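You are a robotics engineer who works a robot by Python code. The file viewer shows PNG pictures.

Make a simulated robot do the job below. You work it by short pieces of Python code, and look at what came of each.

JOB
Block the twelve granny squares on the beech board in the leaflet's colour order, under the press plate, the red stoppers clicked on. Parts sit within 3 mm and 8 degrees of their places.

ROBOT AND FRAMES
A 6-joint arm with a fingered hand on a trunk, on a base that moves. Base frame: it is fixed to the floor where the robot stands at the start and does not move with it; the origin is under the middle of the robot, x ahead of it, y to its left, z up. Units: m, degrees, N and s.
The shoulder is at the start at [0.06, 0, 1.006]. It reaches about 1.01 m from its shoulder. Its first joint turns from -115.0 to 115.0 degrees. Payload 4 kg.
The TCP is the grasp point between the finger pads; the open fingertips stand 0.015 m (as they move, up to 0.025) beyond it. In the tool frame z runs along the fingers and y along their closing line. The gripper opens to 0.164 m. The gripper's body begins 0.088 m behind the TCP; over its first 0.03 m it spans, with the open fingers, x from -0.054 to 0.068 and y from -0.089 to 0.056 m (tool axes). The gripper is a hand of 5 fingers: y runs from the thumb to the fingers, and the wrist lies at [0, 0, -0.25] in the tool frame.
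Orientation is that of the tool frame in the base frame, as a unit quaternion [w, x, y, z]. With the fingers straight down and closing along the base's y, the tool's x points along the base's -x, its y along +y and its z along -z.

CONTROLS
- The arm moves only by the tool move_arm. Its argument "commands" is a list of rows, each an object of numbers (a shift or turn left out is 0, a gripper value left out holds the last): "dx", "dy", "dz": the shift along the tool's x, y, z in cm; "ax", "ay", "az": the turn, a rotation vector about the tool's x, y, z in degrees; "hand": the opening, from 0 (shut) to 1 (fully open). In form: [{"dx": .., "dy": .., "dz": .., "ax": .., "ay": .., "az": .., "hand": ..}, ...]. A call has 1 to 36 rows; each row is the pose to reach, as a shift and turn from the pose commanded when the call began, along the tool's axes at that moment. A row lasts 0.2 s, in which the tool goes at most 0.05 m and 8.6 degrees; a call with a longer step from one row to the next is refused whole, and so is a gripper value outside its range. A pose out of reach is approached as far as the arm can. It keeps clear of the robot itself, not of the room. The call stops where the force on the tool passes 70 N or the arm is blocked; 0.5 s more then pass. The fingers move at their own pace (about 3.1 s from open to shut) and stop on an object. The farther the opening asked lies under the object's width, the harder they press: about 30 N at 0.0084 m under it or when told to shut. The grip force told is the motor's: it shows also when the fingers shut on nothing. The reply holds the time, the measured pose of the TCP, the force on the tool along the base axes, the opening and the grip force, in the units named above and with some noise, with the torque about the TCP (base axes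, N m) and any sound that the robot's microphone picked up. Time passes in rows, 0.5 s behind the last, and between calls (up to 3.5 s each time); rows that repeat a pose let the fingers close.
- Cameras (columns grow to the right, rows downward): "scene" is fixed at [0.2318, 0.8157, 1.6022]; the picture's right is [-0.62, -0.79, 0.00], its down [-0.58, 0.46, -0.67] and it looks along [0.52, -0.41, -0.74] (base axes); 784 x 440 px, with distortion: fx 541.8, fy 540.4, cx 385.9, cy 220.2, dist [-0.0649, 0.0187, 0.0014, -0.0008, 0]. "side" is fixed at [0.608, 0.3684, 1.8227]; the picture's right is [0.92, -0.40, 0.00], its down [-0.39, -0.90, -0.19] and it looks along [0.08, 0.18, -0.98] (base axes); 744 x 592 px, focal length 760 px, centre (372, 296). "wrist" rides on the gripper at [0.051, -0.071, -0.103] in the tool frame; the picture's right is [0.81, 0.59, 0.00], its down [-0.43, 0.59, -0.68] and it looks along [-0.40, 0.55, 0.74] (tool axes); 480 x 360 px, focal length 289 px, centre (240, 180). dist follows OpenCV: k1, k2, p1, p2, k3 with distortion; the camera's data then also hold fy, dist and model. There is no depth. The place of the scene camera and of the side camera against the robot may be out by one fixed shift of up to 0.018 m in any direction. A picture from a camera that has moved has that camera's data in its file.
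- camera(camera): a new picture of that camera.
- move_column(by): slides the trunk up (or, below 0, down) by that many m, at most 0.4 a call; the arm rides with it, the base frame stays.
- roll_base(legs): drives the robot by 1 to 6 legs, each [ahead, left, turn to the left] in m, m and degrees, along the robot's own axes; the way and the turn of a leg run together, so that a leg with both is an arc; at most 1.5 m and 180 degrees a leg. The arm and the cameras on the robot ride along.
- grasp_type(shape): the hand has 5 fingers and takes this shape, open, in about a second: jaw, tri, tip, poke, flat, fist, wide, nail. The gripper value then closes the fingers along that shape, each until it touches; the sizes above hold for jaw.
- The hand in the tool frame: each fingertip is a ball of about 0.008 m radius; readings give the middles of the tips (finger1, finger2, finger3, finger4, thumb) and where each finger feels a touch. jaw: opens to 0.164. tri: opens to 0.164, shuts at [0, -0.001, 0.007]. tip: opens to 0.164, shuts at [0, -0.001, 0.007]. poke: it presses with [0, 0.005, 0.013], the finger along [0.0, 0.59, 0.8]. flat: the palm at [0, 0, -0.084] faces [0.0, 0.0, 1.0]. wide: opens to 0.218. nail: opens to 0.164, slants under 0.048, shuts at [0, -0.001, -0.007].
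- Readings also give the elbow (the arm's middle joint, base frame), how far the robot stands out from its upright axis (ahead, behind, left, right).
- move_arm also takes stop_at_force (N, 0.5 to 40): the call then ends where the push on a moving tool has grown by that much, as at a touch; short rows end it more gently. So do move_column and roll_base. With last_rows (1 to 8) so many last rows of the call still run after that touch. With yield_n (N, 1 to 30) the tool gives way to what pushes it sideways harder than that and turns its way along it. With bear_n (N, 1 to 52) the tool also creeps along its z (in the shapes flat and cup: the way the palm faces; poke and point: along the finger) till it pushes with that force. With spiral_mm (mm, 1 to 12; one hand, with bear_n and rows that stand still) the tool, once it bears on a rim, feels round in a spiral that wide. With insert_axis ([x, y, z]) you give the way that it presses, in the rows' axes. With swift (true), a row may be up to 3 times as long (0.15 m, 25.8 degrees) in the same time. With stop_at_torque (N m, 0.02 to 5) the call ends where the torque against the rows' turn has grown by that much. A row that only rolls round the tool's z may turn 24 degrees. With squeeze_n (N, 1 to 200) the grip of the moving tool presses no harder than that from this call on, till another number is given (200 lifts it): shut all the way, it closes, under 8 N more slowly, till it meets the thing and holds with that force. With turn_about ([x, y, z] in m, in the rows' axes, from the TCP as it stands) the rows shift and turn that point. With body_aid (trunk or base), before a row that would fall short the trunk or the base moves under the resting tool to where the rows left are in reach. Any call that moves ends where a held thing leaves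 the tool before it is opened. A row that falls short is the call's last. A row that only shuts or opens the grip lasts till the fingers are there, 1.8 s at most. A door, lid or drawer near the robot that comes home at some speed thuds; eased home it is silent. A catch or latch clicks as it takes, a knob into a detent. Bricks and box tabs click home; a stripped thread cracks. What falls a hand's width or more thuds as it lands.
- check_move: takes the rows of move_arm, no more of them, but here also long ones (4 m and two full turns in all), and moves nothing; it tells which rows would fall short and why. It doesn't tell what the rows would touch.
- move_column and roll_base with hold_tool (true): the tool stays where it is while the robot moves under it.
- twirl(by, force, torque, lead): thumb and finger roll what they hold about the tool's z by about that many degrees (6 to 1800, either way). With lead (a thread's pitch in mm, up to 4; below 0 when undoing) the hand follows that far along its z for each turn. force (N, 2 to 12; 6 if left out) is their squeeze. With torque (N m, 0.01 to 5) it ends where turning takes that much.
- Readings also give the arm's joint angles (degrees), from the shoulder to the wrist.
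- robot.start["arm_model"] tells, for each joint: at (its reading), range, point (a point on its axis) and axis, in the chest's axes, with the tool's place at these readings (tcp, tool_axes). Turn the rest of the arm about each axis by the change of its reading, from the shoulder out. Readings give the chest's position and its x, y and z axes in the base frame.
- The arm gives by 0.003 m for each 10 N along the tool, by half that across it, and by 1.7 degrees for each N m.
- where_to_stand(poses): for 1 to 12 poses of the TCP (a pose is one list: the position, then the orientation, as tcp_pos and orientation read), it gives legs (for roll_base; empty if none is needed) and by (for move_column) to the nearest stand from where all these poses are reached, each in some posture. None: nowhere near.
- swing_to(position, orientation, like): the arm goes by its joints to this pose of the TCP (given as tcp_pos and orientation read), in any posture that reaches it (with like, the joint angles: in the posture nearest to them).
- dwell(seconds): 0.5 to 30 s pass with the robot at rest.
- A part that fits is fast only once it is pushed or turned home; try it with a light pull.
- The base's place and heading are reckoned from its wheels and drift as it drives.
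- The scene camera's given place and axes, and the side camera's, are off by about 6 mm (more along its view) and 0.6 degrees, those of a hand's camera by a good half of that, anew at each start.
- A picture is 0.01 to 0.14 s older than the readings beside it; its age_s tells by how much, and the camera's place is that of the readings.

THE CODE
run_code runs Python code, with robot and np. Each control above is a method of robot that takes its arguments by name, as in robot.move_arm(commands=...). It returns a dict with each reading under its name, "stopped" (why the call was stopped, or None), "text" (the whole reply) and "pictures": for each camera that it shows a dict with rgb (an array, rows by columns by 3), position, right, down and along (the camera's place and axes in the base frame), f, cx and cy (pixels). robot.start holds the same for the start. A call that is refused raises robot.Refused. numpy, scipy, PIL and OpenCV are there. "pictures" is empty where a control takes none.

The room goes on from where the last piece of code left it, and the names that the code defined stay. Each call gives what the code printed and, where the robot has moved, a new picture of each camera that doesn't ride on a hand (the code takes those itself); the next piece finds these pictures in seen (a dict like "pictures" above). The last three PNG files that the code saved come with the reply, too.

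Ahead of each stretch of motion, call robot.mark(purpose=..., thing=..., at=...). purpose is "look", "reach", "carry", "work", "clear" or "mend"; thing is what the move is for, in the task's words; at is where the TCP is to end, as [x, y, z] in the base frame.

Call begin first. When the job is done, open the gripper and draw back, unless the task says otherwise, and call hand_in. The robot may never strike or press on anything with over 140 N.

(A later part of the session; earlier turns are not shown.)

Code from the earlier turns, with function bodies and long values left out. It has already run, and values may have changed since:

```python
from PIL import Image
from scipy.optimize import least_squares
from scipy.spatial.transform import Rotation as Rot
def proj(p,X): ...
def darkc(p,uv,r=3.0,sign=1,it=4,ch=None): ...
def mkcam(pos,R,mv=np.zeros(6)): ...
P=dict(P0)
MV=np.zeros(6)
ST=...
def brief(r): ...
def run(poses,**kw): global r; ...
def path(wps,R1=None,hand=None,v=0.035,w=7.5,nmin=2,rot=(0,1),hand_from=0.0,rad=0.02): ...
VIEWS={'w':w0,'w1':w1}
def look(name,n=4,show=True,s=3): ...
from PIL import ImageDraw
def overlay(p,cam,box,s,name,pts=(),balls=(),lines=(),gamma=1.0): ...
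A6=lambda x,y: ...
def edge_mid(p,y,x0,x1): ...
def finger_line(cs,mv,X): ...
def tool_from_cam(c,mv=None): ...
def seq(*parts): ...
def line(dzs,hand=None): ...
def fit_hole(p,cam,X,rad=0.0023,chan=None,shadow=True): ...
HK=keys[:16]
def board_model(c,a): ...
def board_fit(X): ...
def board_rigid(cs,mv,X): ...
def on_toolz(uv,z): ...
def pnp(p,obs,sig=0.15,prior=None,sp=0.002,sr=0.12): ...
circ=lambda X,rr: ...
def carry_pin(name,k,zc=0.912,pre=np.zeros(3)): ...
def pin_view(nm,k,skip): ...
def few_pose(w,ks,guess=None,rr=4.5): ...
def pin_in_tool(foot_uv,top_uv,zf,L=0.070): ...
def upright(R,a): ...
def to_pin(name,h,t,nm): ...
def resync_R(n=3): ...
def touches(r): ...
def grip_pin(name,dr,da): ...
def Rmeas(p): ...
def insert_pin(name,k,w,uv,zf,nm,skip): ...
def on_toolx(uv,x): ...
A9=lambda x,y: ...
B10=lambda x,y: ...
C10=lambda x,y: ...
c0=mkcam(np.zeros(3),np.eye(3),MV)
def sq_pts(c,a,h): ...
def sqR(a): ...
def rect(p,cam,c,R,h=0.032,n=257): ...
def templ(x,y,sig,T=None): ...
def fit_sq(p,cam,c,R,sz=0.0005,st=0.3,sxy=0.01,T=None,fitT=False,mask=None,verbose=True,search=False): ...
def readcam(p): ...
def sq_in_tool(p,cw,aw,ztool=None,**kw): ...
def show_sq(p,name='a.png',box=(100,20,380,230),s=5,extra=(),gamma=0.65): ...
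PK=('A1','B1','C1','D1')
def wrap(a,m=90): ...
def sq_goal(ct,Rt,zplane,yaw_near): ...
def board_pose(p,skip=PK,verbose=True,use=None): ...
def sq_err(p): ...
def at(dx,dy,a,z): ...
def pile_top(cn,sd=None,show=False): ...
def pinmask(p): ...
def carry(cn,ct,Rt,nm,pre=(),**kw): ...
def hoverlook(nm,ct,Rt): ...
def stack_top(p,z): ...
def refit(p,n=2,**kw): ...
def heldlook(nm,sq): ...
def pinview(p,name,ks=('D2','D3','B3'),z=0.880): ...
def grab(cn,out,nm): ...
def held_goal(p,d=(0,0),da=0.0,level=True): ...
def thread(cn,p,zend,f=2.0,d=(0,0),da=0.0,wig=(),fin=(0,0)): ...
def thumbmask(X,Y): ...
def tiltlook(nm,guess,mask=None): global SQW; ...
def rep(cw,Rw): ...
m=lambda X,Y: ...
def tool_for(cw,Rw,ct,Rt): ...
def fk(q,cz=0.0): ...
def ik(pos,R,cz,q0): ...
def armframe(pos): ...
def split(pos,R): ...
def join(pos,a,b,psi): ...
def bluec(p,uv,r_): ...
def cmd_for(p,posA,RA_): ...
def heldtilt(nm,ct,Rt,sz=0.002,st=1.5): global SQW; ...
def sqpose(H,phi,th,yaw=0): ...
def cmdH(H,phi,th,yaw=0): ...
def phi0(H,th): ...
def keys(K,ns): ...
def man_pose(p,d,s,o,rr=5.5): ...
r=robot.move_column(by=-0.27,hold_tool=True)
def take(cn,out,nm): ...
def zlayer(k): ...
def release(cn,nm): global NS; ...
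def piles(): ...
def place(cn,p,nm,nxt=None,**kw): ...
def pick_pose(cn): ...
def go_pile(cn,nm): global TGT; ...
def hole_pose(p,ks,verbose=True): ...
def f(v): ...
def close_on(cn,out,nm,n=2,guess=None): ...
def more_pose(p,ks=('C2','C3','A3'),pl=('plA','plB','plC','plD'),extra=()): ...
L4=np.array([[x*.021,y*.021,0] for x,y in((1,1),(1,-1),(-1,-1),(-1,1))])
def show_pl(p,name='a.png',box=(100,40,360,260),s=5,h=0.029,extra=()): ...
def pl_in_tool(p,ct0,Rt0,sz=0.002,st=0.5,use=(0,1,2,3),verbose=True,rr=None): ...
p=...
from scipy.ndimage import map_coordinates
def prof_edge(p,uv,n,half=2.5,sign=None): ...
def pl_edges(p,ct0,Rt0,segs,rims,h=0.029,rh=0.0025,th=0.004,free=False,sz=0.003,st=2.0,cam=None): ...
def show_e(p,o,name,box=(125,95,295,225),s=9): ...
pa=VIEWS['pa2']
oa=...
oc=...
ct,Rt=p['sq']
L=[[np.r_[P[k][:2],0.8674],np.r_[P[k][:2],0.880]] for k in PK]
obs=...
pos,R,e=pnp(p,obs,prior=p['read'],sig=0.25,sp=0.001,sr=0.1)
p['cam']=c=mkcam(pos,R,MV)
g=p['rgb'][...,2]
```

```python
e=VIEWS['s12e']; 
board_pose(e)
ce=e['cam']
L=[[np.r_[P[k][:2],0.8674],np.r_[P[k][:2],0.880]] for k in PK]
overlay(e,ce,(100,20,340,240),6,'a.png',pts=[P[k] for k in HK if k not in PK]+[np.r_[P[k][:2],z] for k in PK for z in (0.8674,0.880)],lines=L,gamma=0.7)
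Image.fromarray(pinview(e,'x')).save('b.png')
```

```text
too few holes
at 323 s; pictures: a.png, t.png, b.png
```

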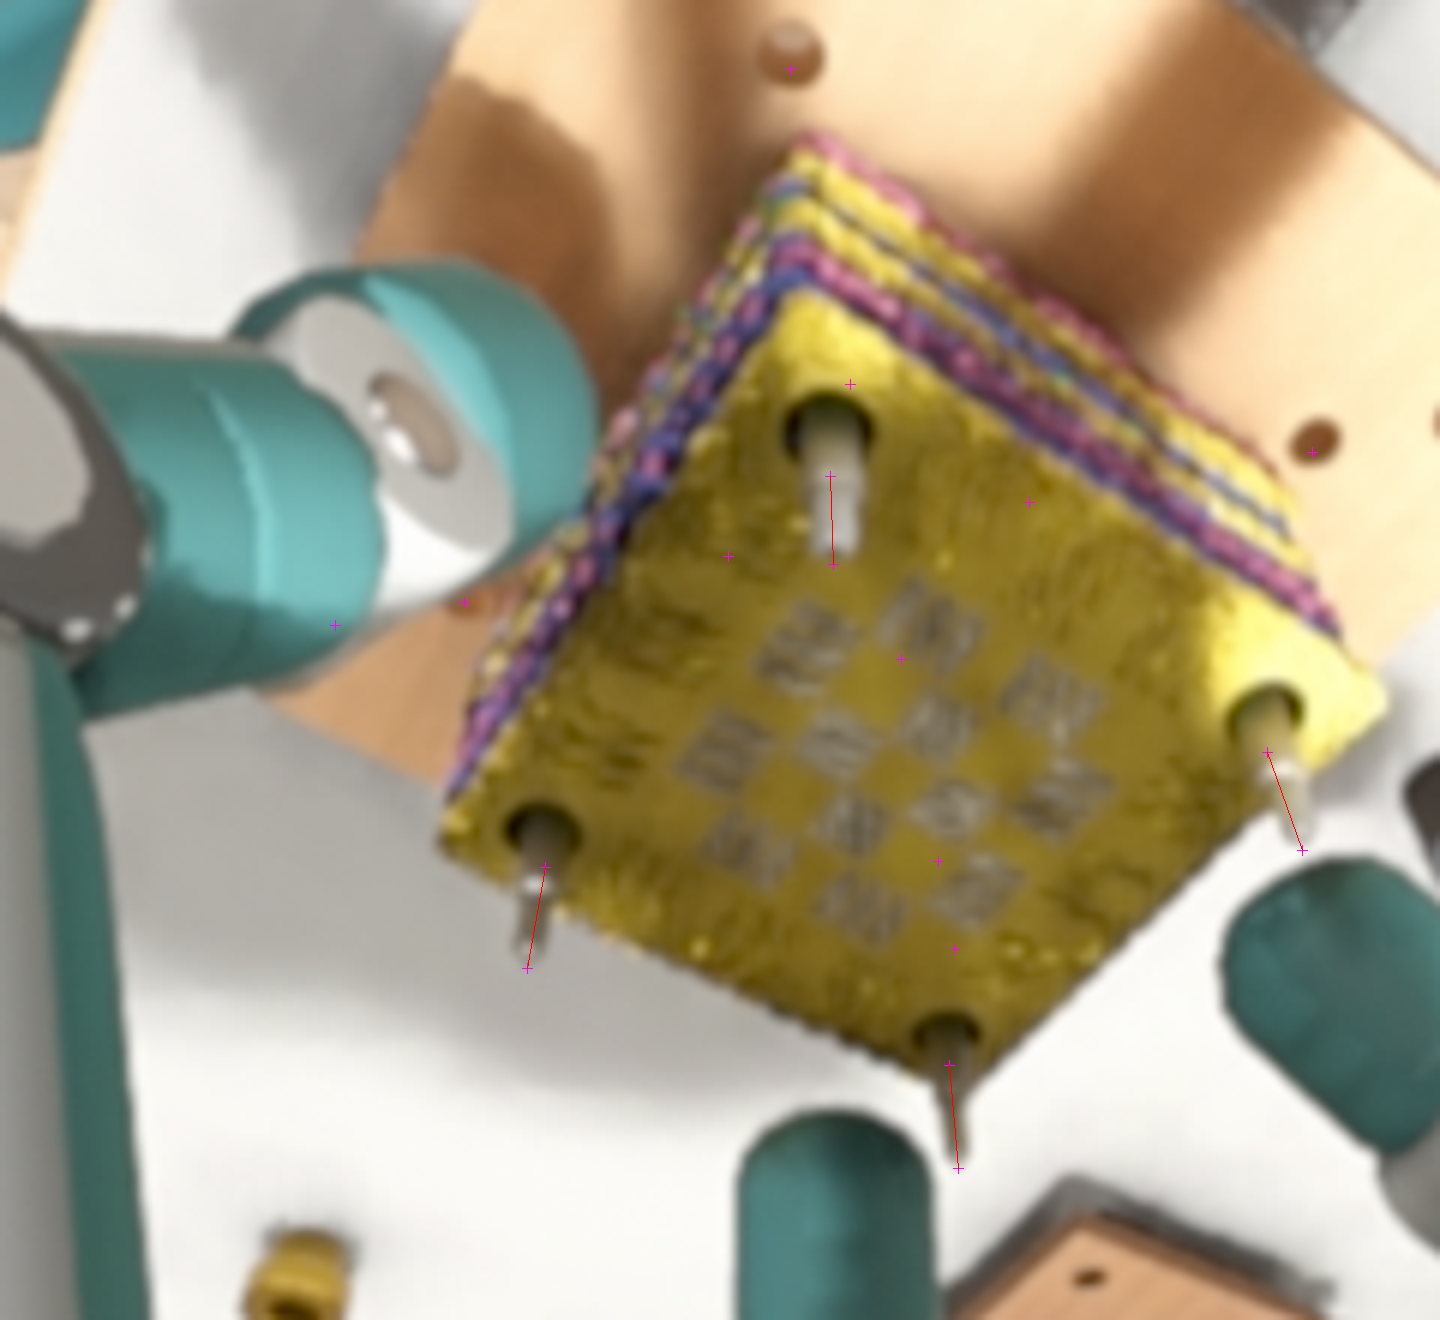

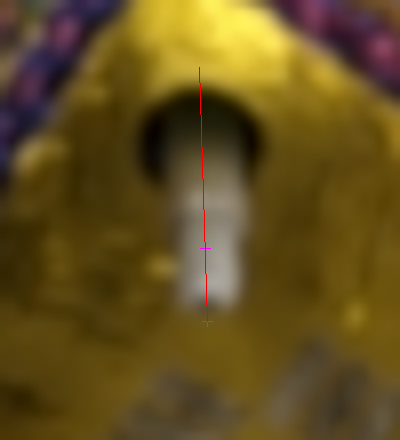

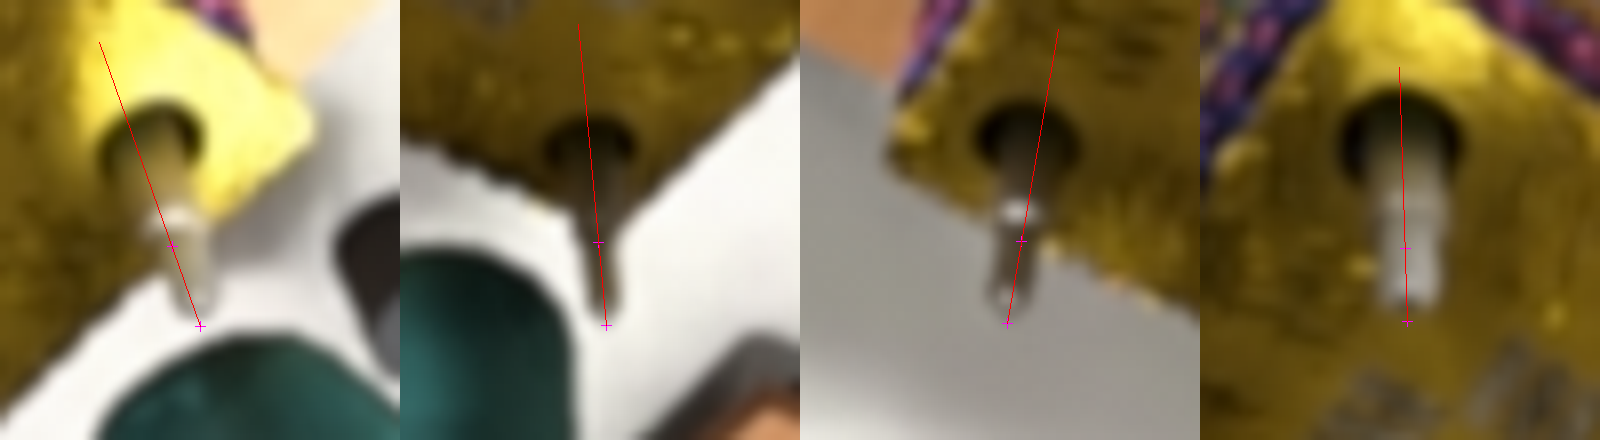

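```python
g,Rg,zp=held_goal(p,(0.1,0.2),0.0); print(g,zp,np.round(np.degrees(Rot.from_matrix(Rg@ST['R'].T).as_rotvec()),2))
g1=g+[0,0,0.8875-zp]
robot.mark(purpose='carry',thing='press plate',at=[float(x) for x in g1])
run(path([g1],Rg,None,nmin=3))
p=look('pd',n=10,show=False)
SEG=[('BC',0.22,0.8,1),('AB',0.04,0.28,1),('AB',0.8,0.93,1),('CD',0.66,0.95,1),('DA',0.04,0.5,1)]; RIM=[('A',-30,90,1),('D',-70,130,1),('C',-60,40,1)]
od=pl_edges(p,*oc[:2],SEG,RIM,h=oa[2][0],rh=oa[2][1]); p['sq']=od[:2]; show_e(p,od,'a.png')
board_pose(p); pos,R=p['fit']; rep(pos+R@od[0],R@od[1])
L=[[np.r_[P[k][:2],0.8674],np.r_[P[k][:2],0.880]] for k in PK]
overlay(p,p['cam'],(100,0,340,225),6,'b.png',pts=[P[k] for k in HK if k[1] in '23']+[np.r_[P[k][:2],z] for k in PK for z in (0.8674,0.880)],lines=L,gamma=0.55)
```

```text
[0.74572011 0.46610848 0.89346333] 0.8911057685032394 [-3.22 -1.25  1.37]
t 323.5 pos [0.7446, 0.4651, 0.8899] err [-1.1 -1.   0. ] [0.43 0.08 0.23] F [0.3, -0.4, 0.3] T [-0.02, -0.02, 0.0] w 0.0531 ff 6.7 stop None
   > touch: [-, [0.0098, 0.0181, 0.0057], [-0.0213, 0.0238, 0.0075], -, [-0.0021, -0.0297, 0.0067]]
   > joints allow a turn about the tool's z of: [160.0, -180.0]
pd cam-derived tool - cmd mm [ 0.18 -2.45 -0.27] deg [ 0.31 -0.01  0.26]
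ct [-13.65  -4.55   3.66] normal [-2.42 -0.16] yaw 109.26 par [28.64  2.75  4.  ] rms 0.16 {'D': (9, 0.11), 'A': (5, -0.27), 'BC': (17, -0.0), 'DA': (14, -0.0), 'AB': (11, 0.05), 'C': (5, 0.06), 'CD': (8, 0.11)}
board pnp rms 0.2 tool [0.74563 0.46429 0.89017] -cmd [-0.09 -1.82  0.32] -read [ 0.38 -0.09  0.43] rot [ 0.39 -0.01  0.24] ['A3', 'C2', 'C3', 'D3']
centre [-0.2 -0.1 67.9] normal [-0.     0.012  1.   ] x [ 1.    -0.006  0.   ] tilt 0.7 {'A': [20.9, 20.8, 67.6], 'B': [20.6, -21.2, 68.1], 'C': [-21.4, -21.0, 68.1], 'D': [-21.1, 21.0, 67.6]}
at 324 s; pictures: scene, side, a.png, b.png
```

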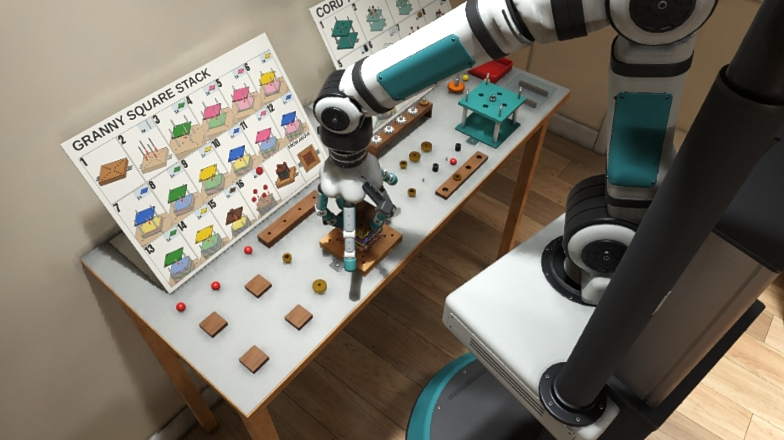

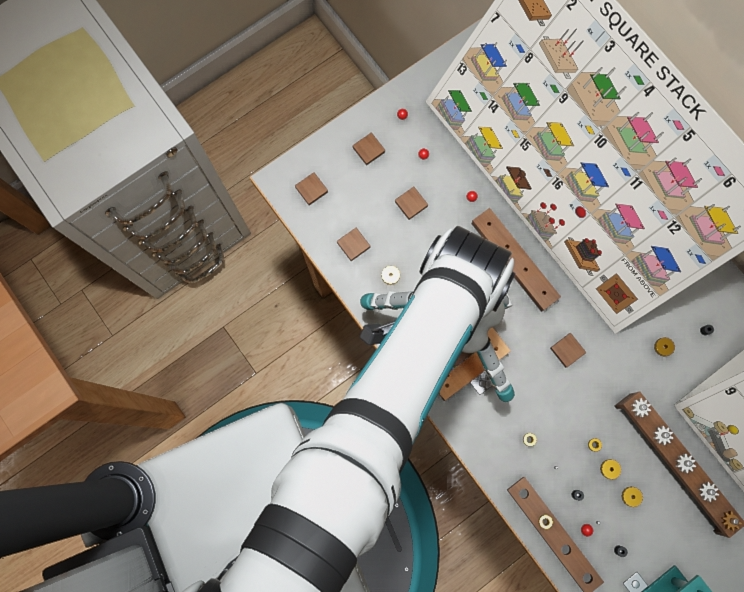

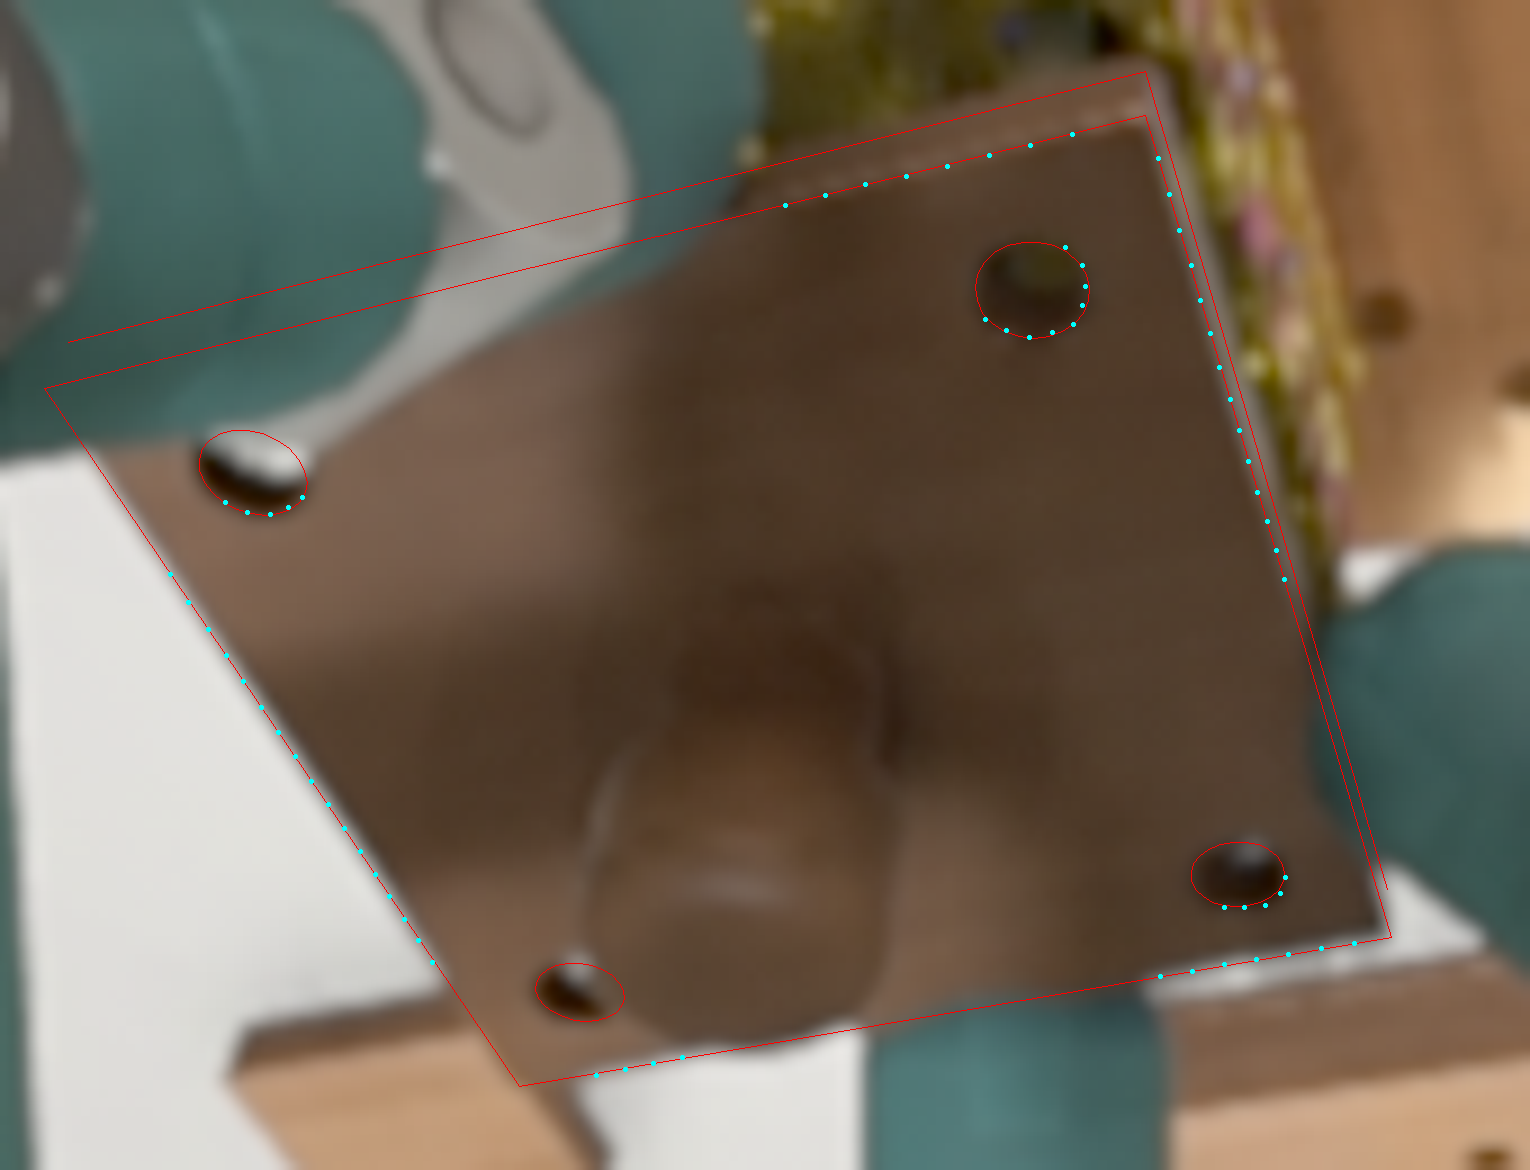

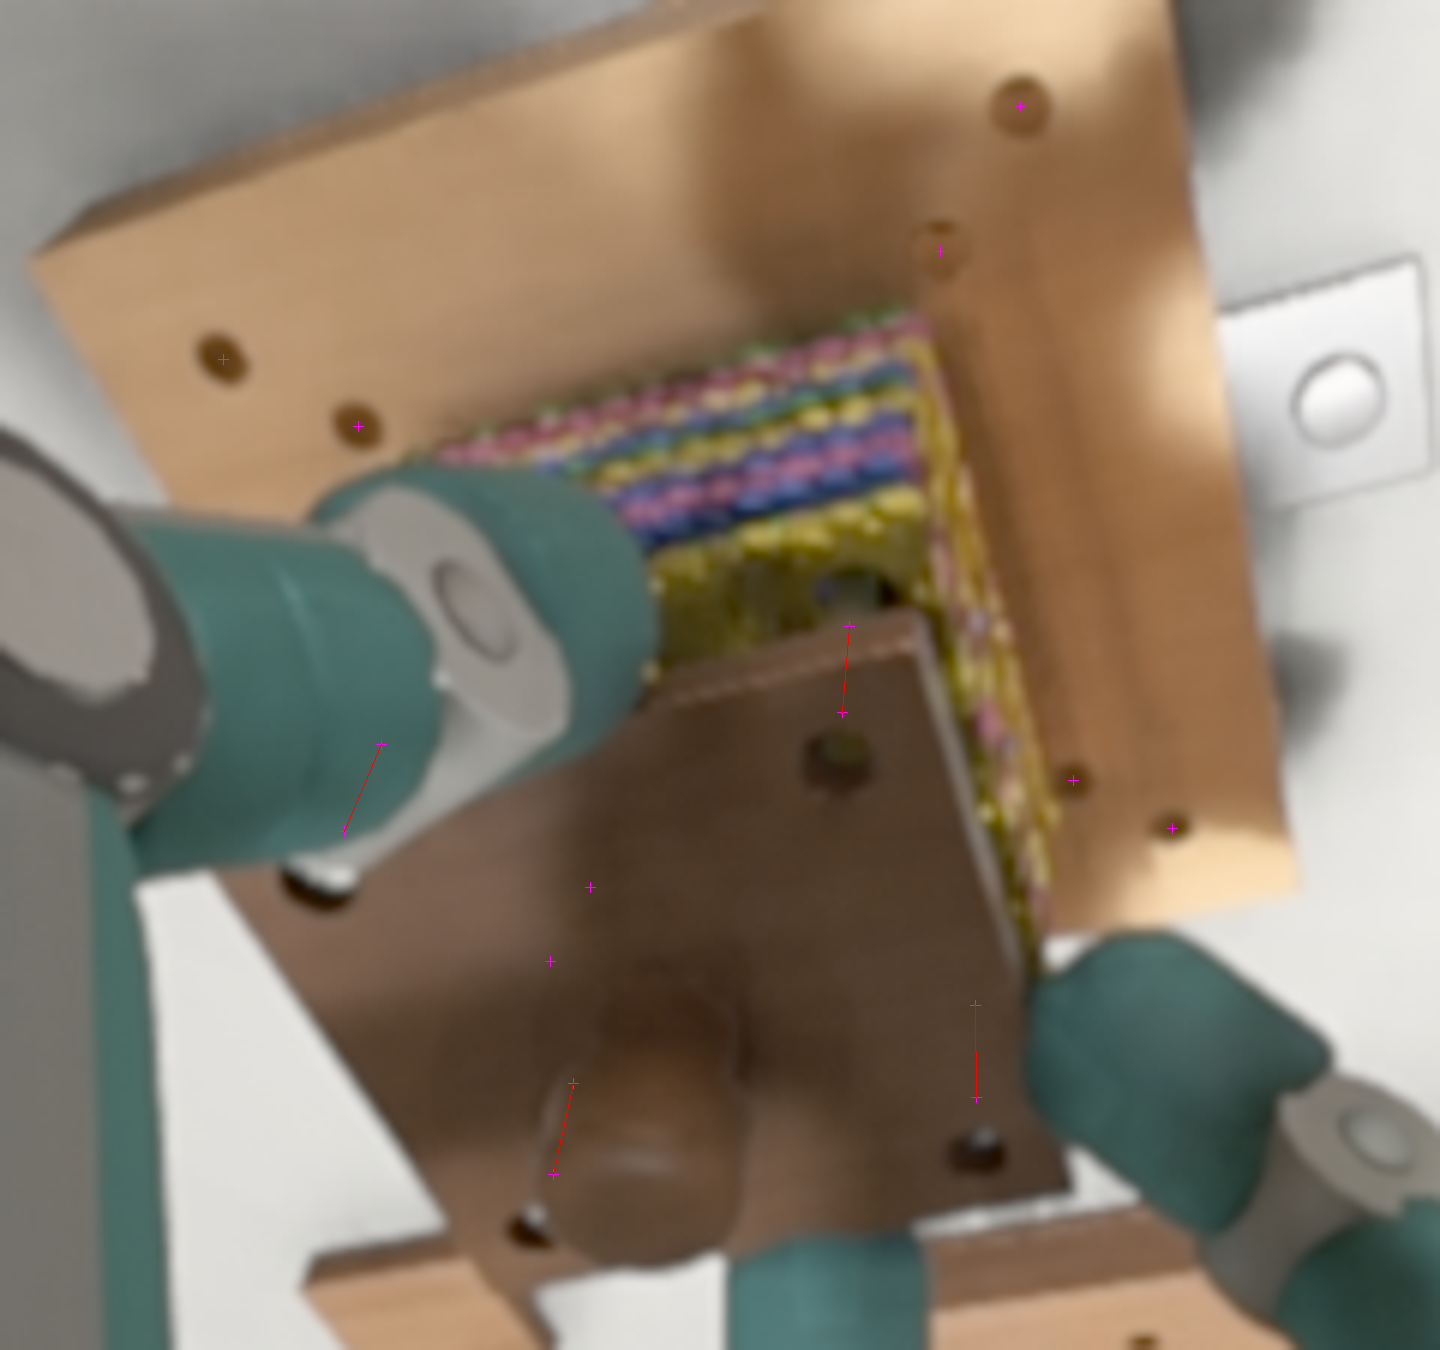

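```python
g,Rg,zp=held_goal(p,(0.0,0.2),0.0); print(np.round((g-ST['pos'])*1e3,2),zp)
at=lambda z:g+[0,0,z-zp]
ps=[(at(z),Rg,None) for z in (0.8860,0.8845,0.883,0.881,0.879,0.8775,0.876,0.8745,0.873,0.8715,0.870)]
robot.mark(purpose='carry',thing='press plate',at=[float(x) for x in ps[-1][0]])
run(ps,stop_at_force=2.0); ST['zoff']=g[2]-zp
if r['stopped']: ST['pos']=np.r_[ST['aim'][0][:2],r['tcp_pos'][2]-0.001]; print('top face at stop',round(ST['pos'][2]-ST['zoff'],4))
p=look('pe',n=8,show=False)
oe=pl_edges(p,*od[:2],SEG,RIM,h=oa[2][0],rh=oa[2][1]); p['sq']=oe[:2]; show_e(p,oe,'a.png')
board_pose(p); pos,R=p['fit']; rep(pos+R@oe[0],R@oe[1])
overlay(p,p['cam'],(100,0,340,225),6,'b.png',pts=[P[k] for k in HK if k[1] in '23']+[np.r_[P[k][:2],z] for k in PK for z in (0.880,)],gamma=0.55)
```

```text
[-0.02  0.21  0.  ] 0.8872775511133335
t 326.4 pos [0.7469, 0.4646, 0.8727] err [ 1.2 -1.7  0.1] [ 0.16 -0.15  0.2 ] F [0.4, -0.2, 0.6] T [-0.03, -0.01, -0.02] w 0.0527 ff 5.6 stop None
   > touch: [-, [0.0085, 0.0177, 0.0059], [-0.0202, 0.0243, 0.0066], -, [-0.0018, -0.0293, 0.006]]
   > joints allow a turn about the tool's z of: [160.0, -180.0]
pe cam-derived tool - cmd mm [ 1.37 -2.47  1.15] deg [ 0.12 -0.21  0.06]
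ct [-13.28  -4.63   2.79] normal [-3.74 -0.16] yaw 108.94 par [28.79  2.93  4.  ] rms 0.26 {'D': (5, -0.15), 'A': (4, -0.14), 'BC': (17, 0.03), 'DA': (11, -0.04), 'AB': (9, -0.01), 'C': (4, 0.13), 'CD': (8, 0.02)}
too few holes
centre [ 0.9 -0.1 51.8] normal [ 0.005 -0.005  1.   ] x [ 1.     0.003 -0.005] tilt 0.4 {'A': [21.9, 21.0, 51.8], 'B': [22.0, -21.0, 51.6], 'C': [-20.0, -21.2, 51.8], 'D': [-20.1, 20.8, 52.0]}
at 326 s; pictures: scene, side, a.png, b.png
```

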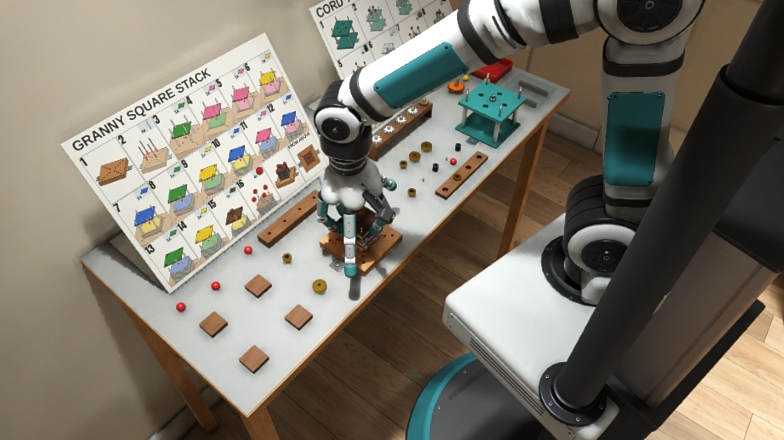

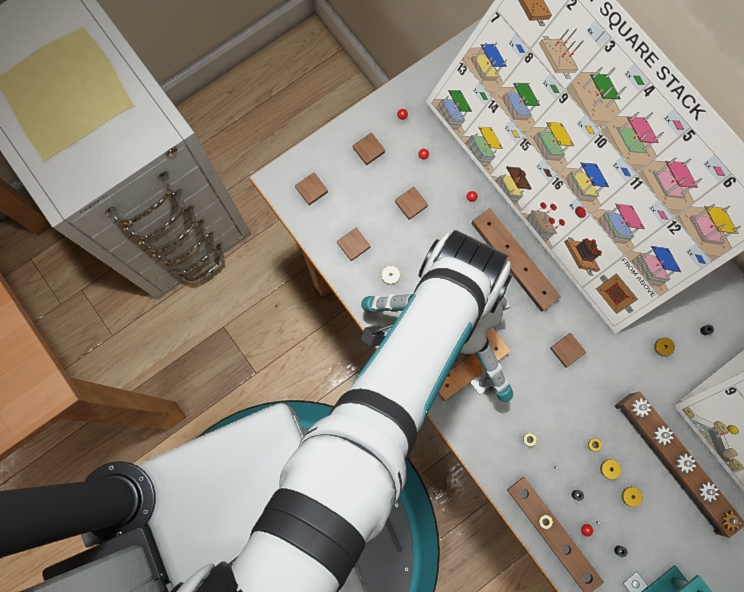

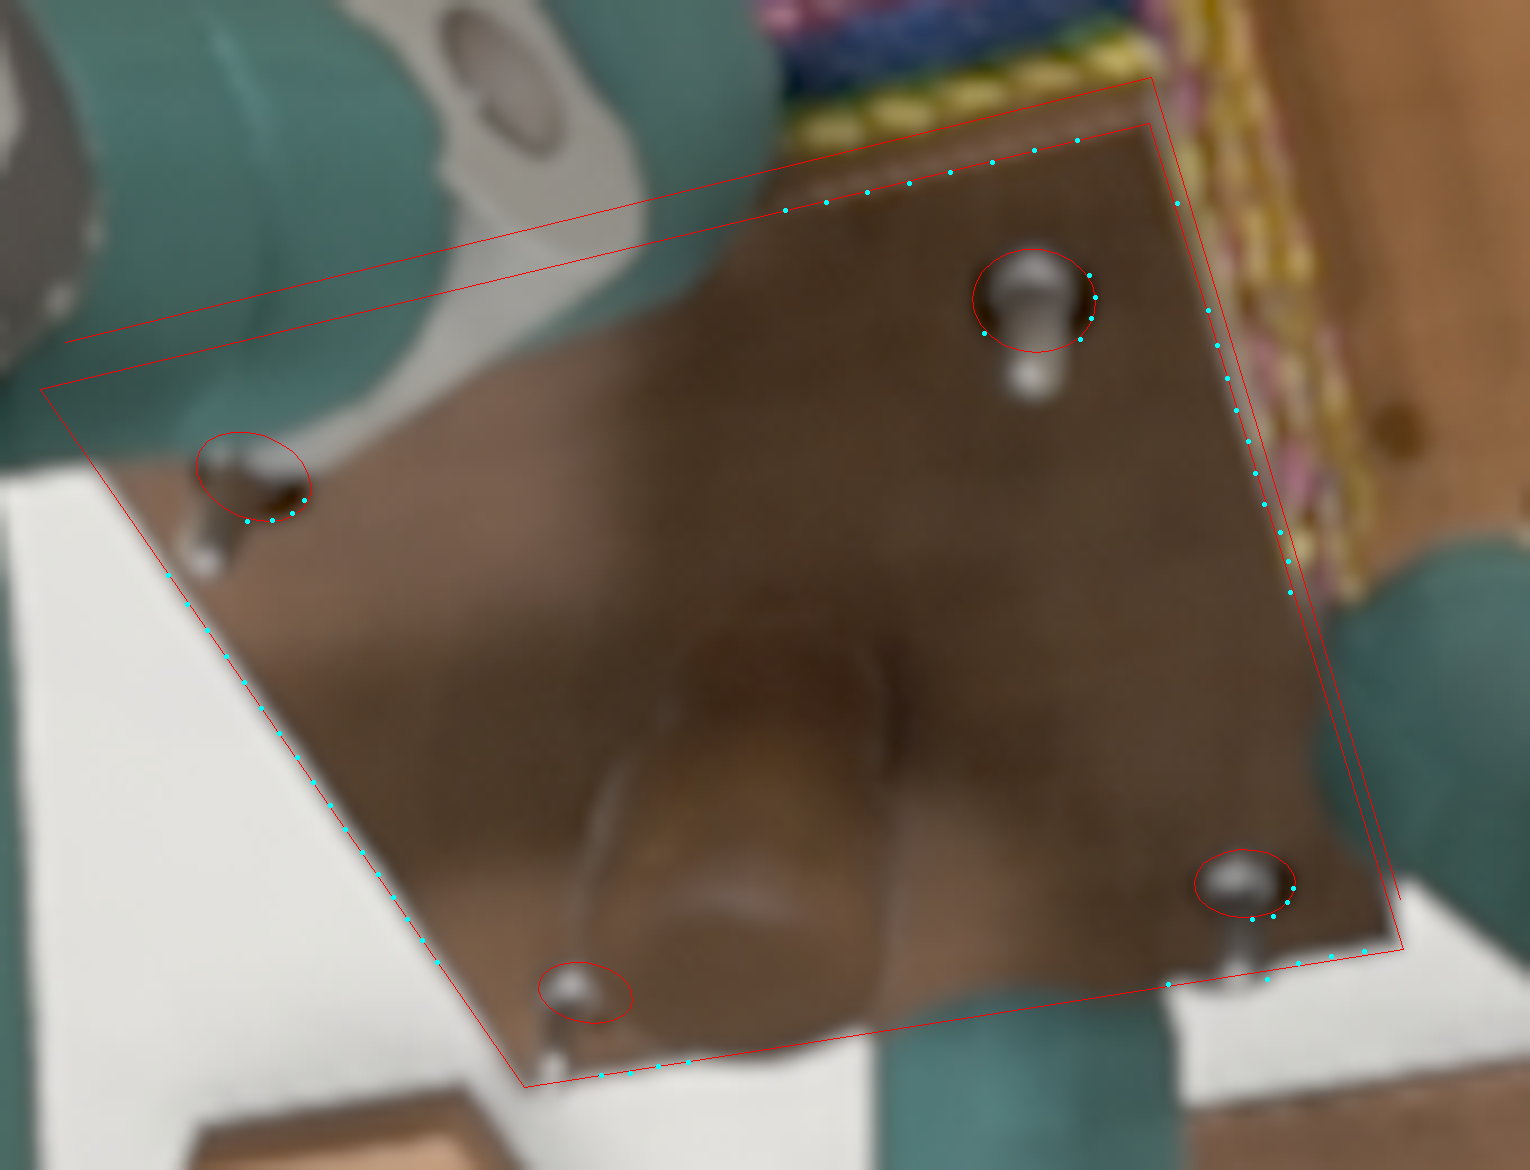

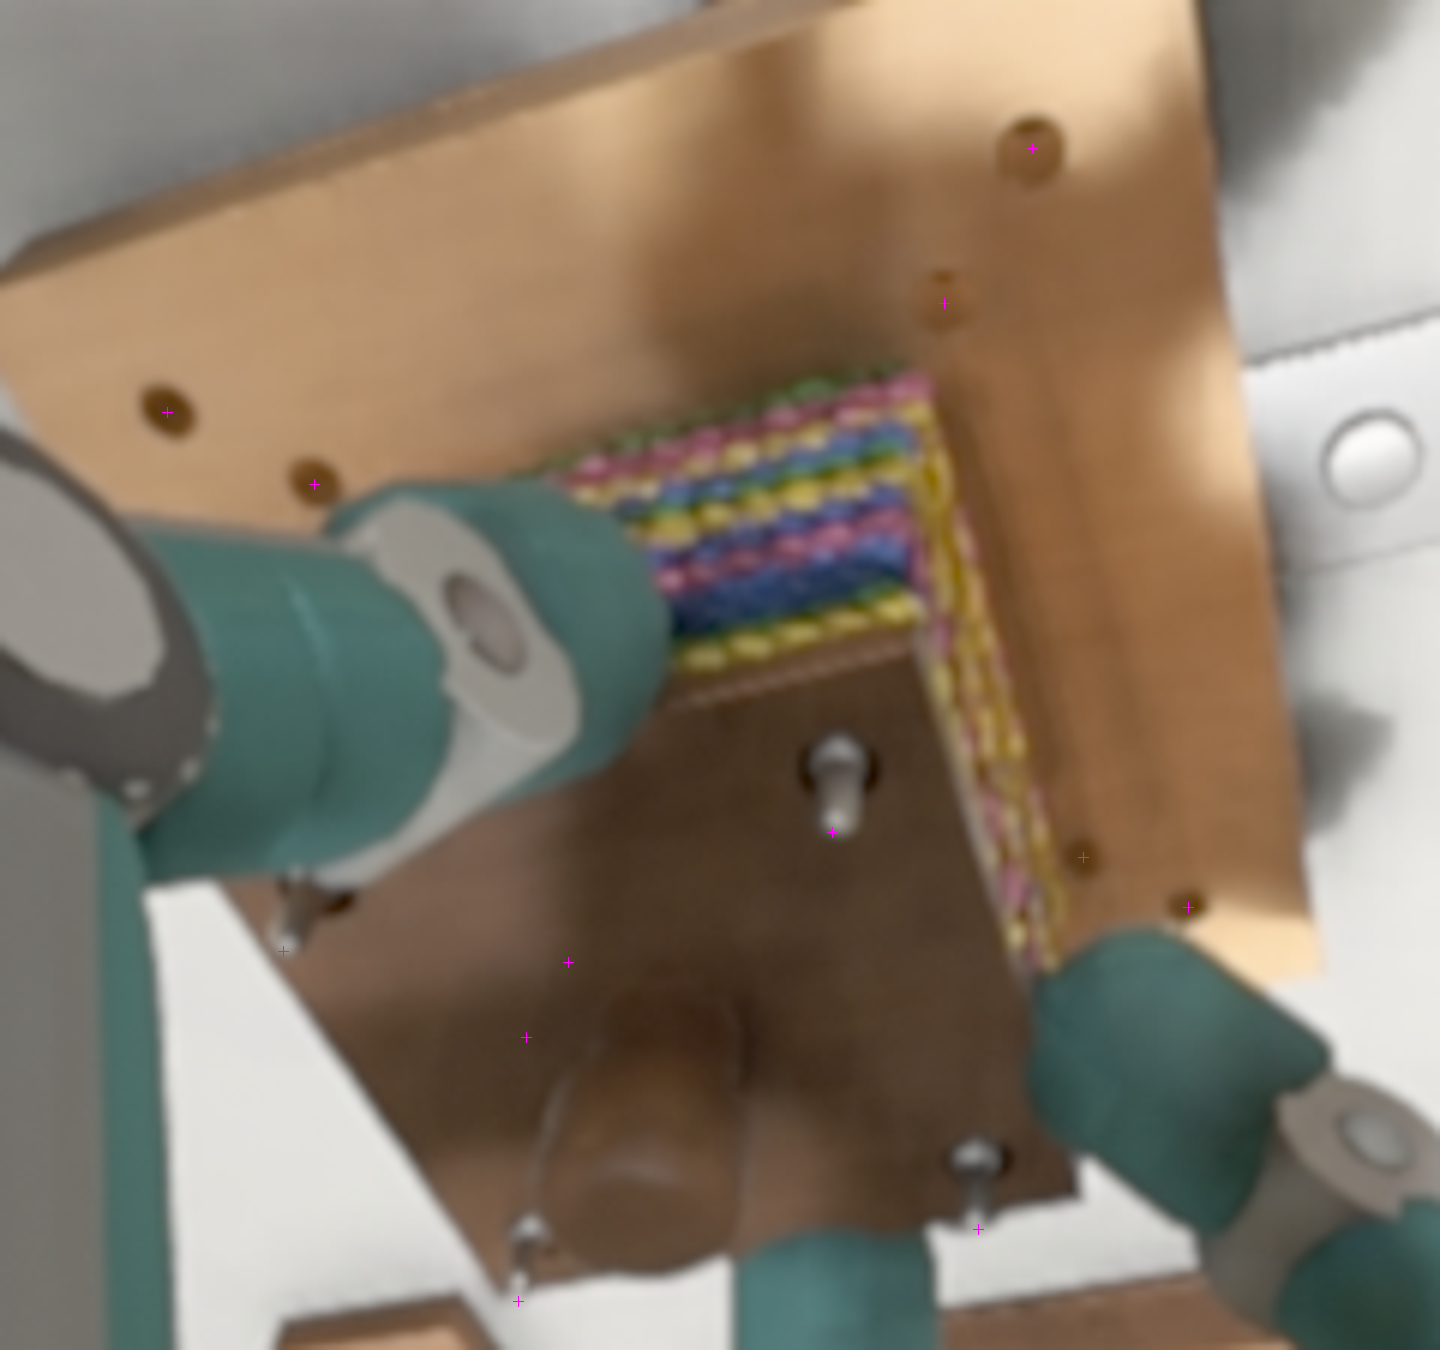

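```python
robot.mark(purpose='clear',thing='press plate',at=[float(x) for x in ST['pos']])
run([(ST['pos'],ST['R'],0.50)])
p=look('pf',n=10,show=False)
of=pl_edges(p,*oe[:2],[('BC',0.1,0.9,1),('AB',0.1,0.28,1),('AB',0.5,0.74,1),('CD',0.3,0.95,1),('DA',0.04,0.9,1)],[],h=oa[2][0],rh=oa[2][1]); p['sq']=of[:2]; show_e(p,of,'a.png')
board_pose(p)
def holes5(p,ks=('C2','C3','A3','A2','D3')):
    for it in range(2):
        c=p['cam']; obs=[]
        for k in ks:
            uv=proj(c,P[k])[0]; rad=0.0025*289/np.dot(P[k]-c['position'],c['along'])
            obs.append((P[k],darkc(p,uv,r=rad+1.2,ch=[0,.5,.5])))
        pos,R,e=pnp(p,obs,prior=p['read'],sig=0.3,sp=0.001,sr=0.1); p['fit']=(pos,R); p['cam']=mkcam(pos,R,MV)
    print('-cmd',np.round((pos-p['st']['pos'])*1e3,2),'rot',np.round(np.degrees(Rot.from_matrix(R@p['st']['R'].T).as_rotvec()),2),np.round(e,1).tolist())
holes5(p,('C2','C3','A3','A2'))
pos,R=p['fit']; rep(pos+R@of[0],R@of[1])
overlay(p,p['cam'],(100,0,340,225),6,'b.png',pts=[P[k] for k in HK if k[1] in '23']+[np.r_[P[k][:2],z] for k in PK for z in (0.880,)],gamma=0.55)
```

```text
t 328.1 pos [0.7468, 0.4646, 0.8724] err [ 1.1 -1.7 -0.2] [ 0.16 -0.15  0.2 ] F [-0.8, 0.1, 0.6] T [-0.02, 0.01, 0.02] w 0.0824 ff 0.0 stop None
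   > mean force: [0.06, -0.07, 0.56]
   > joints allow a turn about the tool's z of: [160.0, -180.0]
pf cam-derived tool - cmd mm [ 1.2  -2.37  0.88] deg [ 0.12 -0.22  0.07]
ct [-13.83  -3.69   3.71] normal [-2.48 -0.  ] yaw 108.7 par [28.81  2.8   4.  ] rms 0.37 {'CD': (14, 0.02), 'DA': (24, -0.04), 'AB': (12, -0.08), 'BC': (23, -0.01)}
too few holes
-cmd [ 1.59 -1.63  0.23] rot [ 0.14 -0.19  0.14] [[3.9, -3.6], [-0.6, 8.4], [-0.1, 1.1], [0.0, -1.1]]
centre [ 2.4  0.  50.5] normal [0.001 0.017 1.   ] x [ 1.     0.008 -0.001] tilt 1.0 {'A': [23.2, 21.2, 50.2], 'B': [23.6, -20.8, 50.9], 'C': [-18.4, -21.1, 50.9], 'D': [-18.8, 20.9, 50.2]}
at 328 s; pictures: scene, side, a.png, b.png
```

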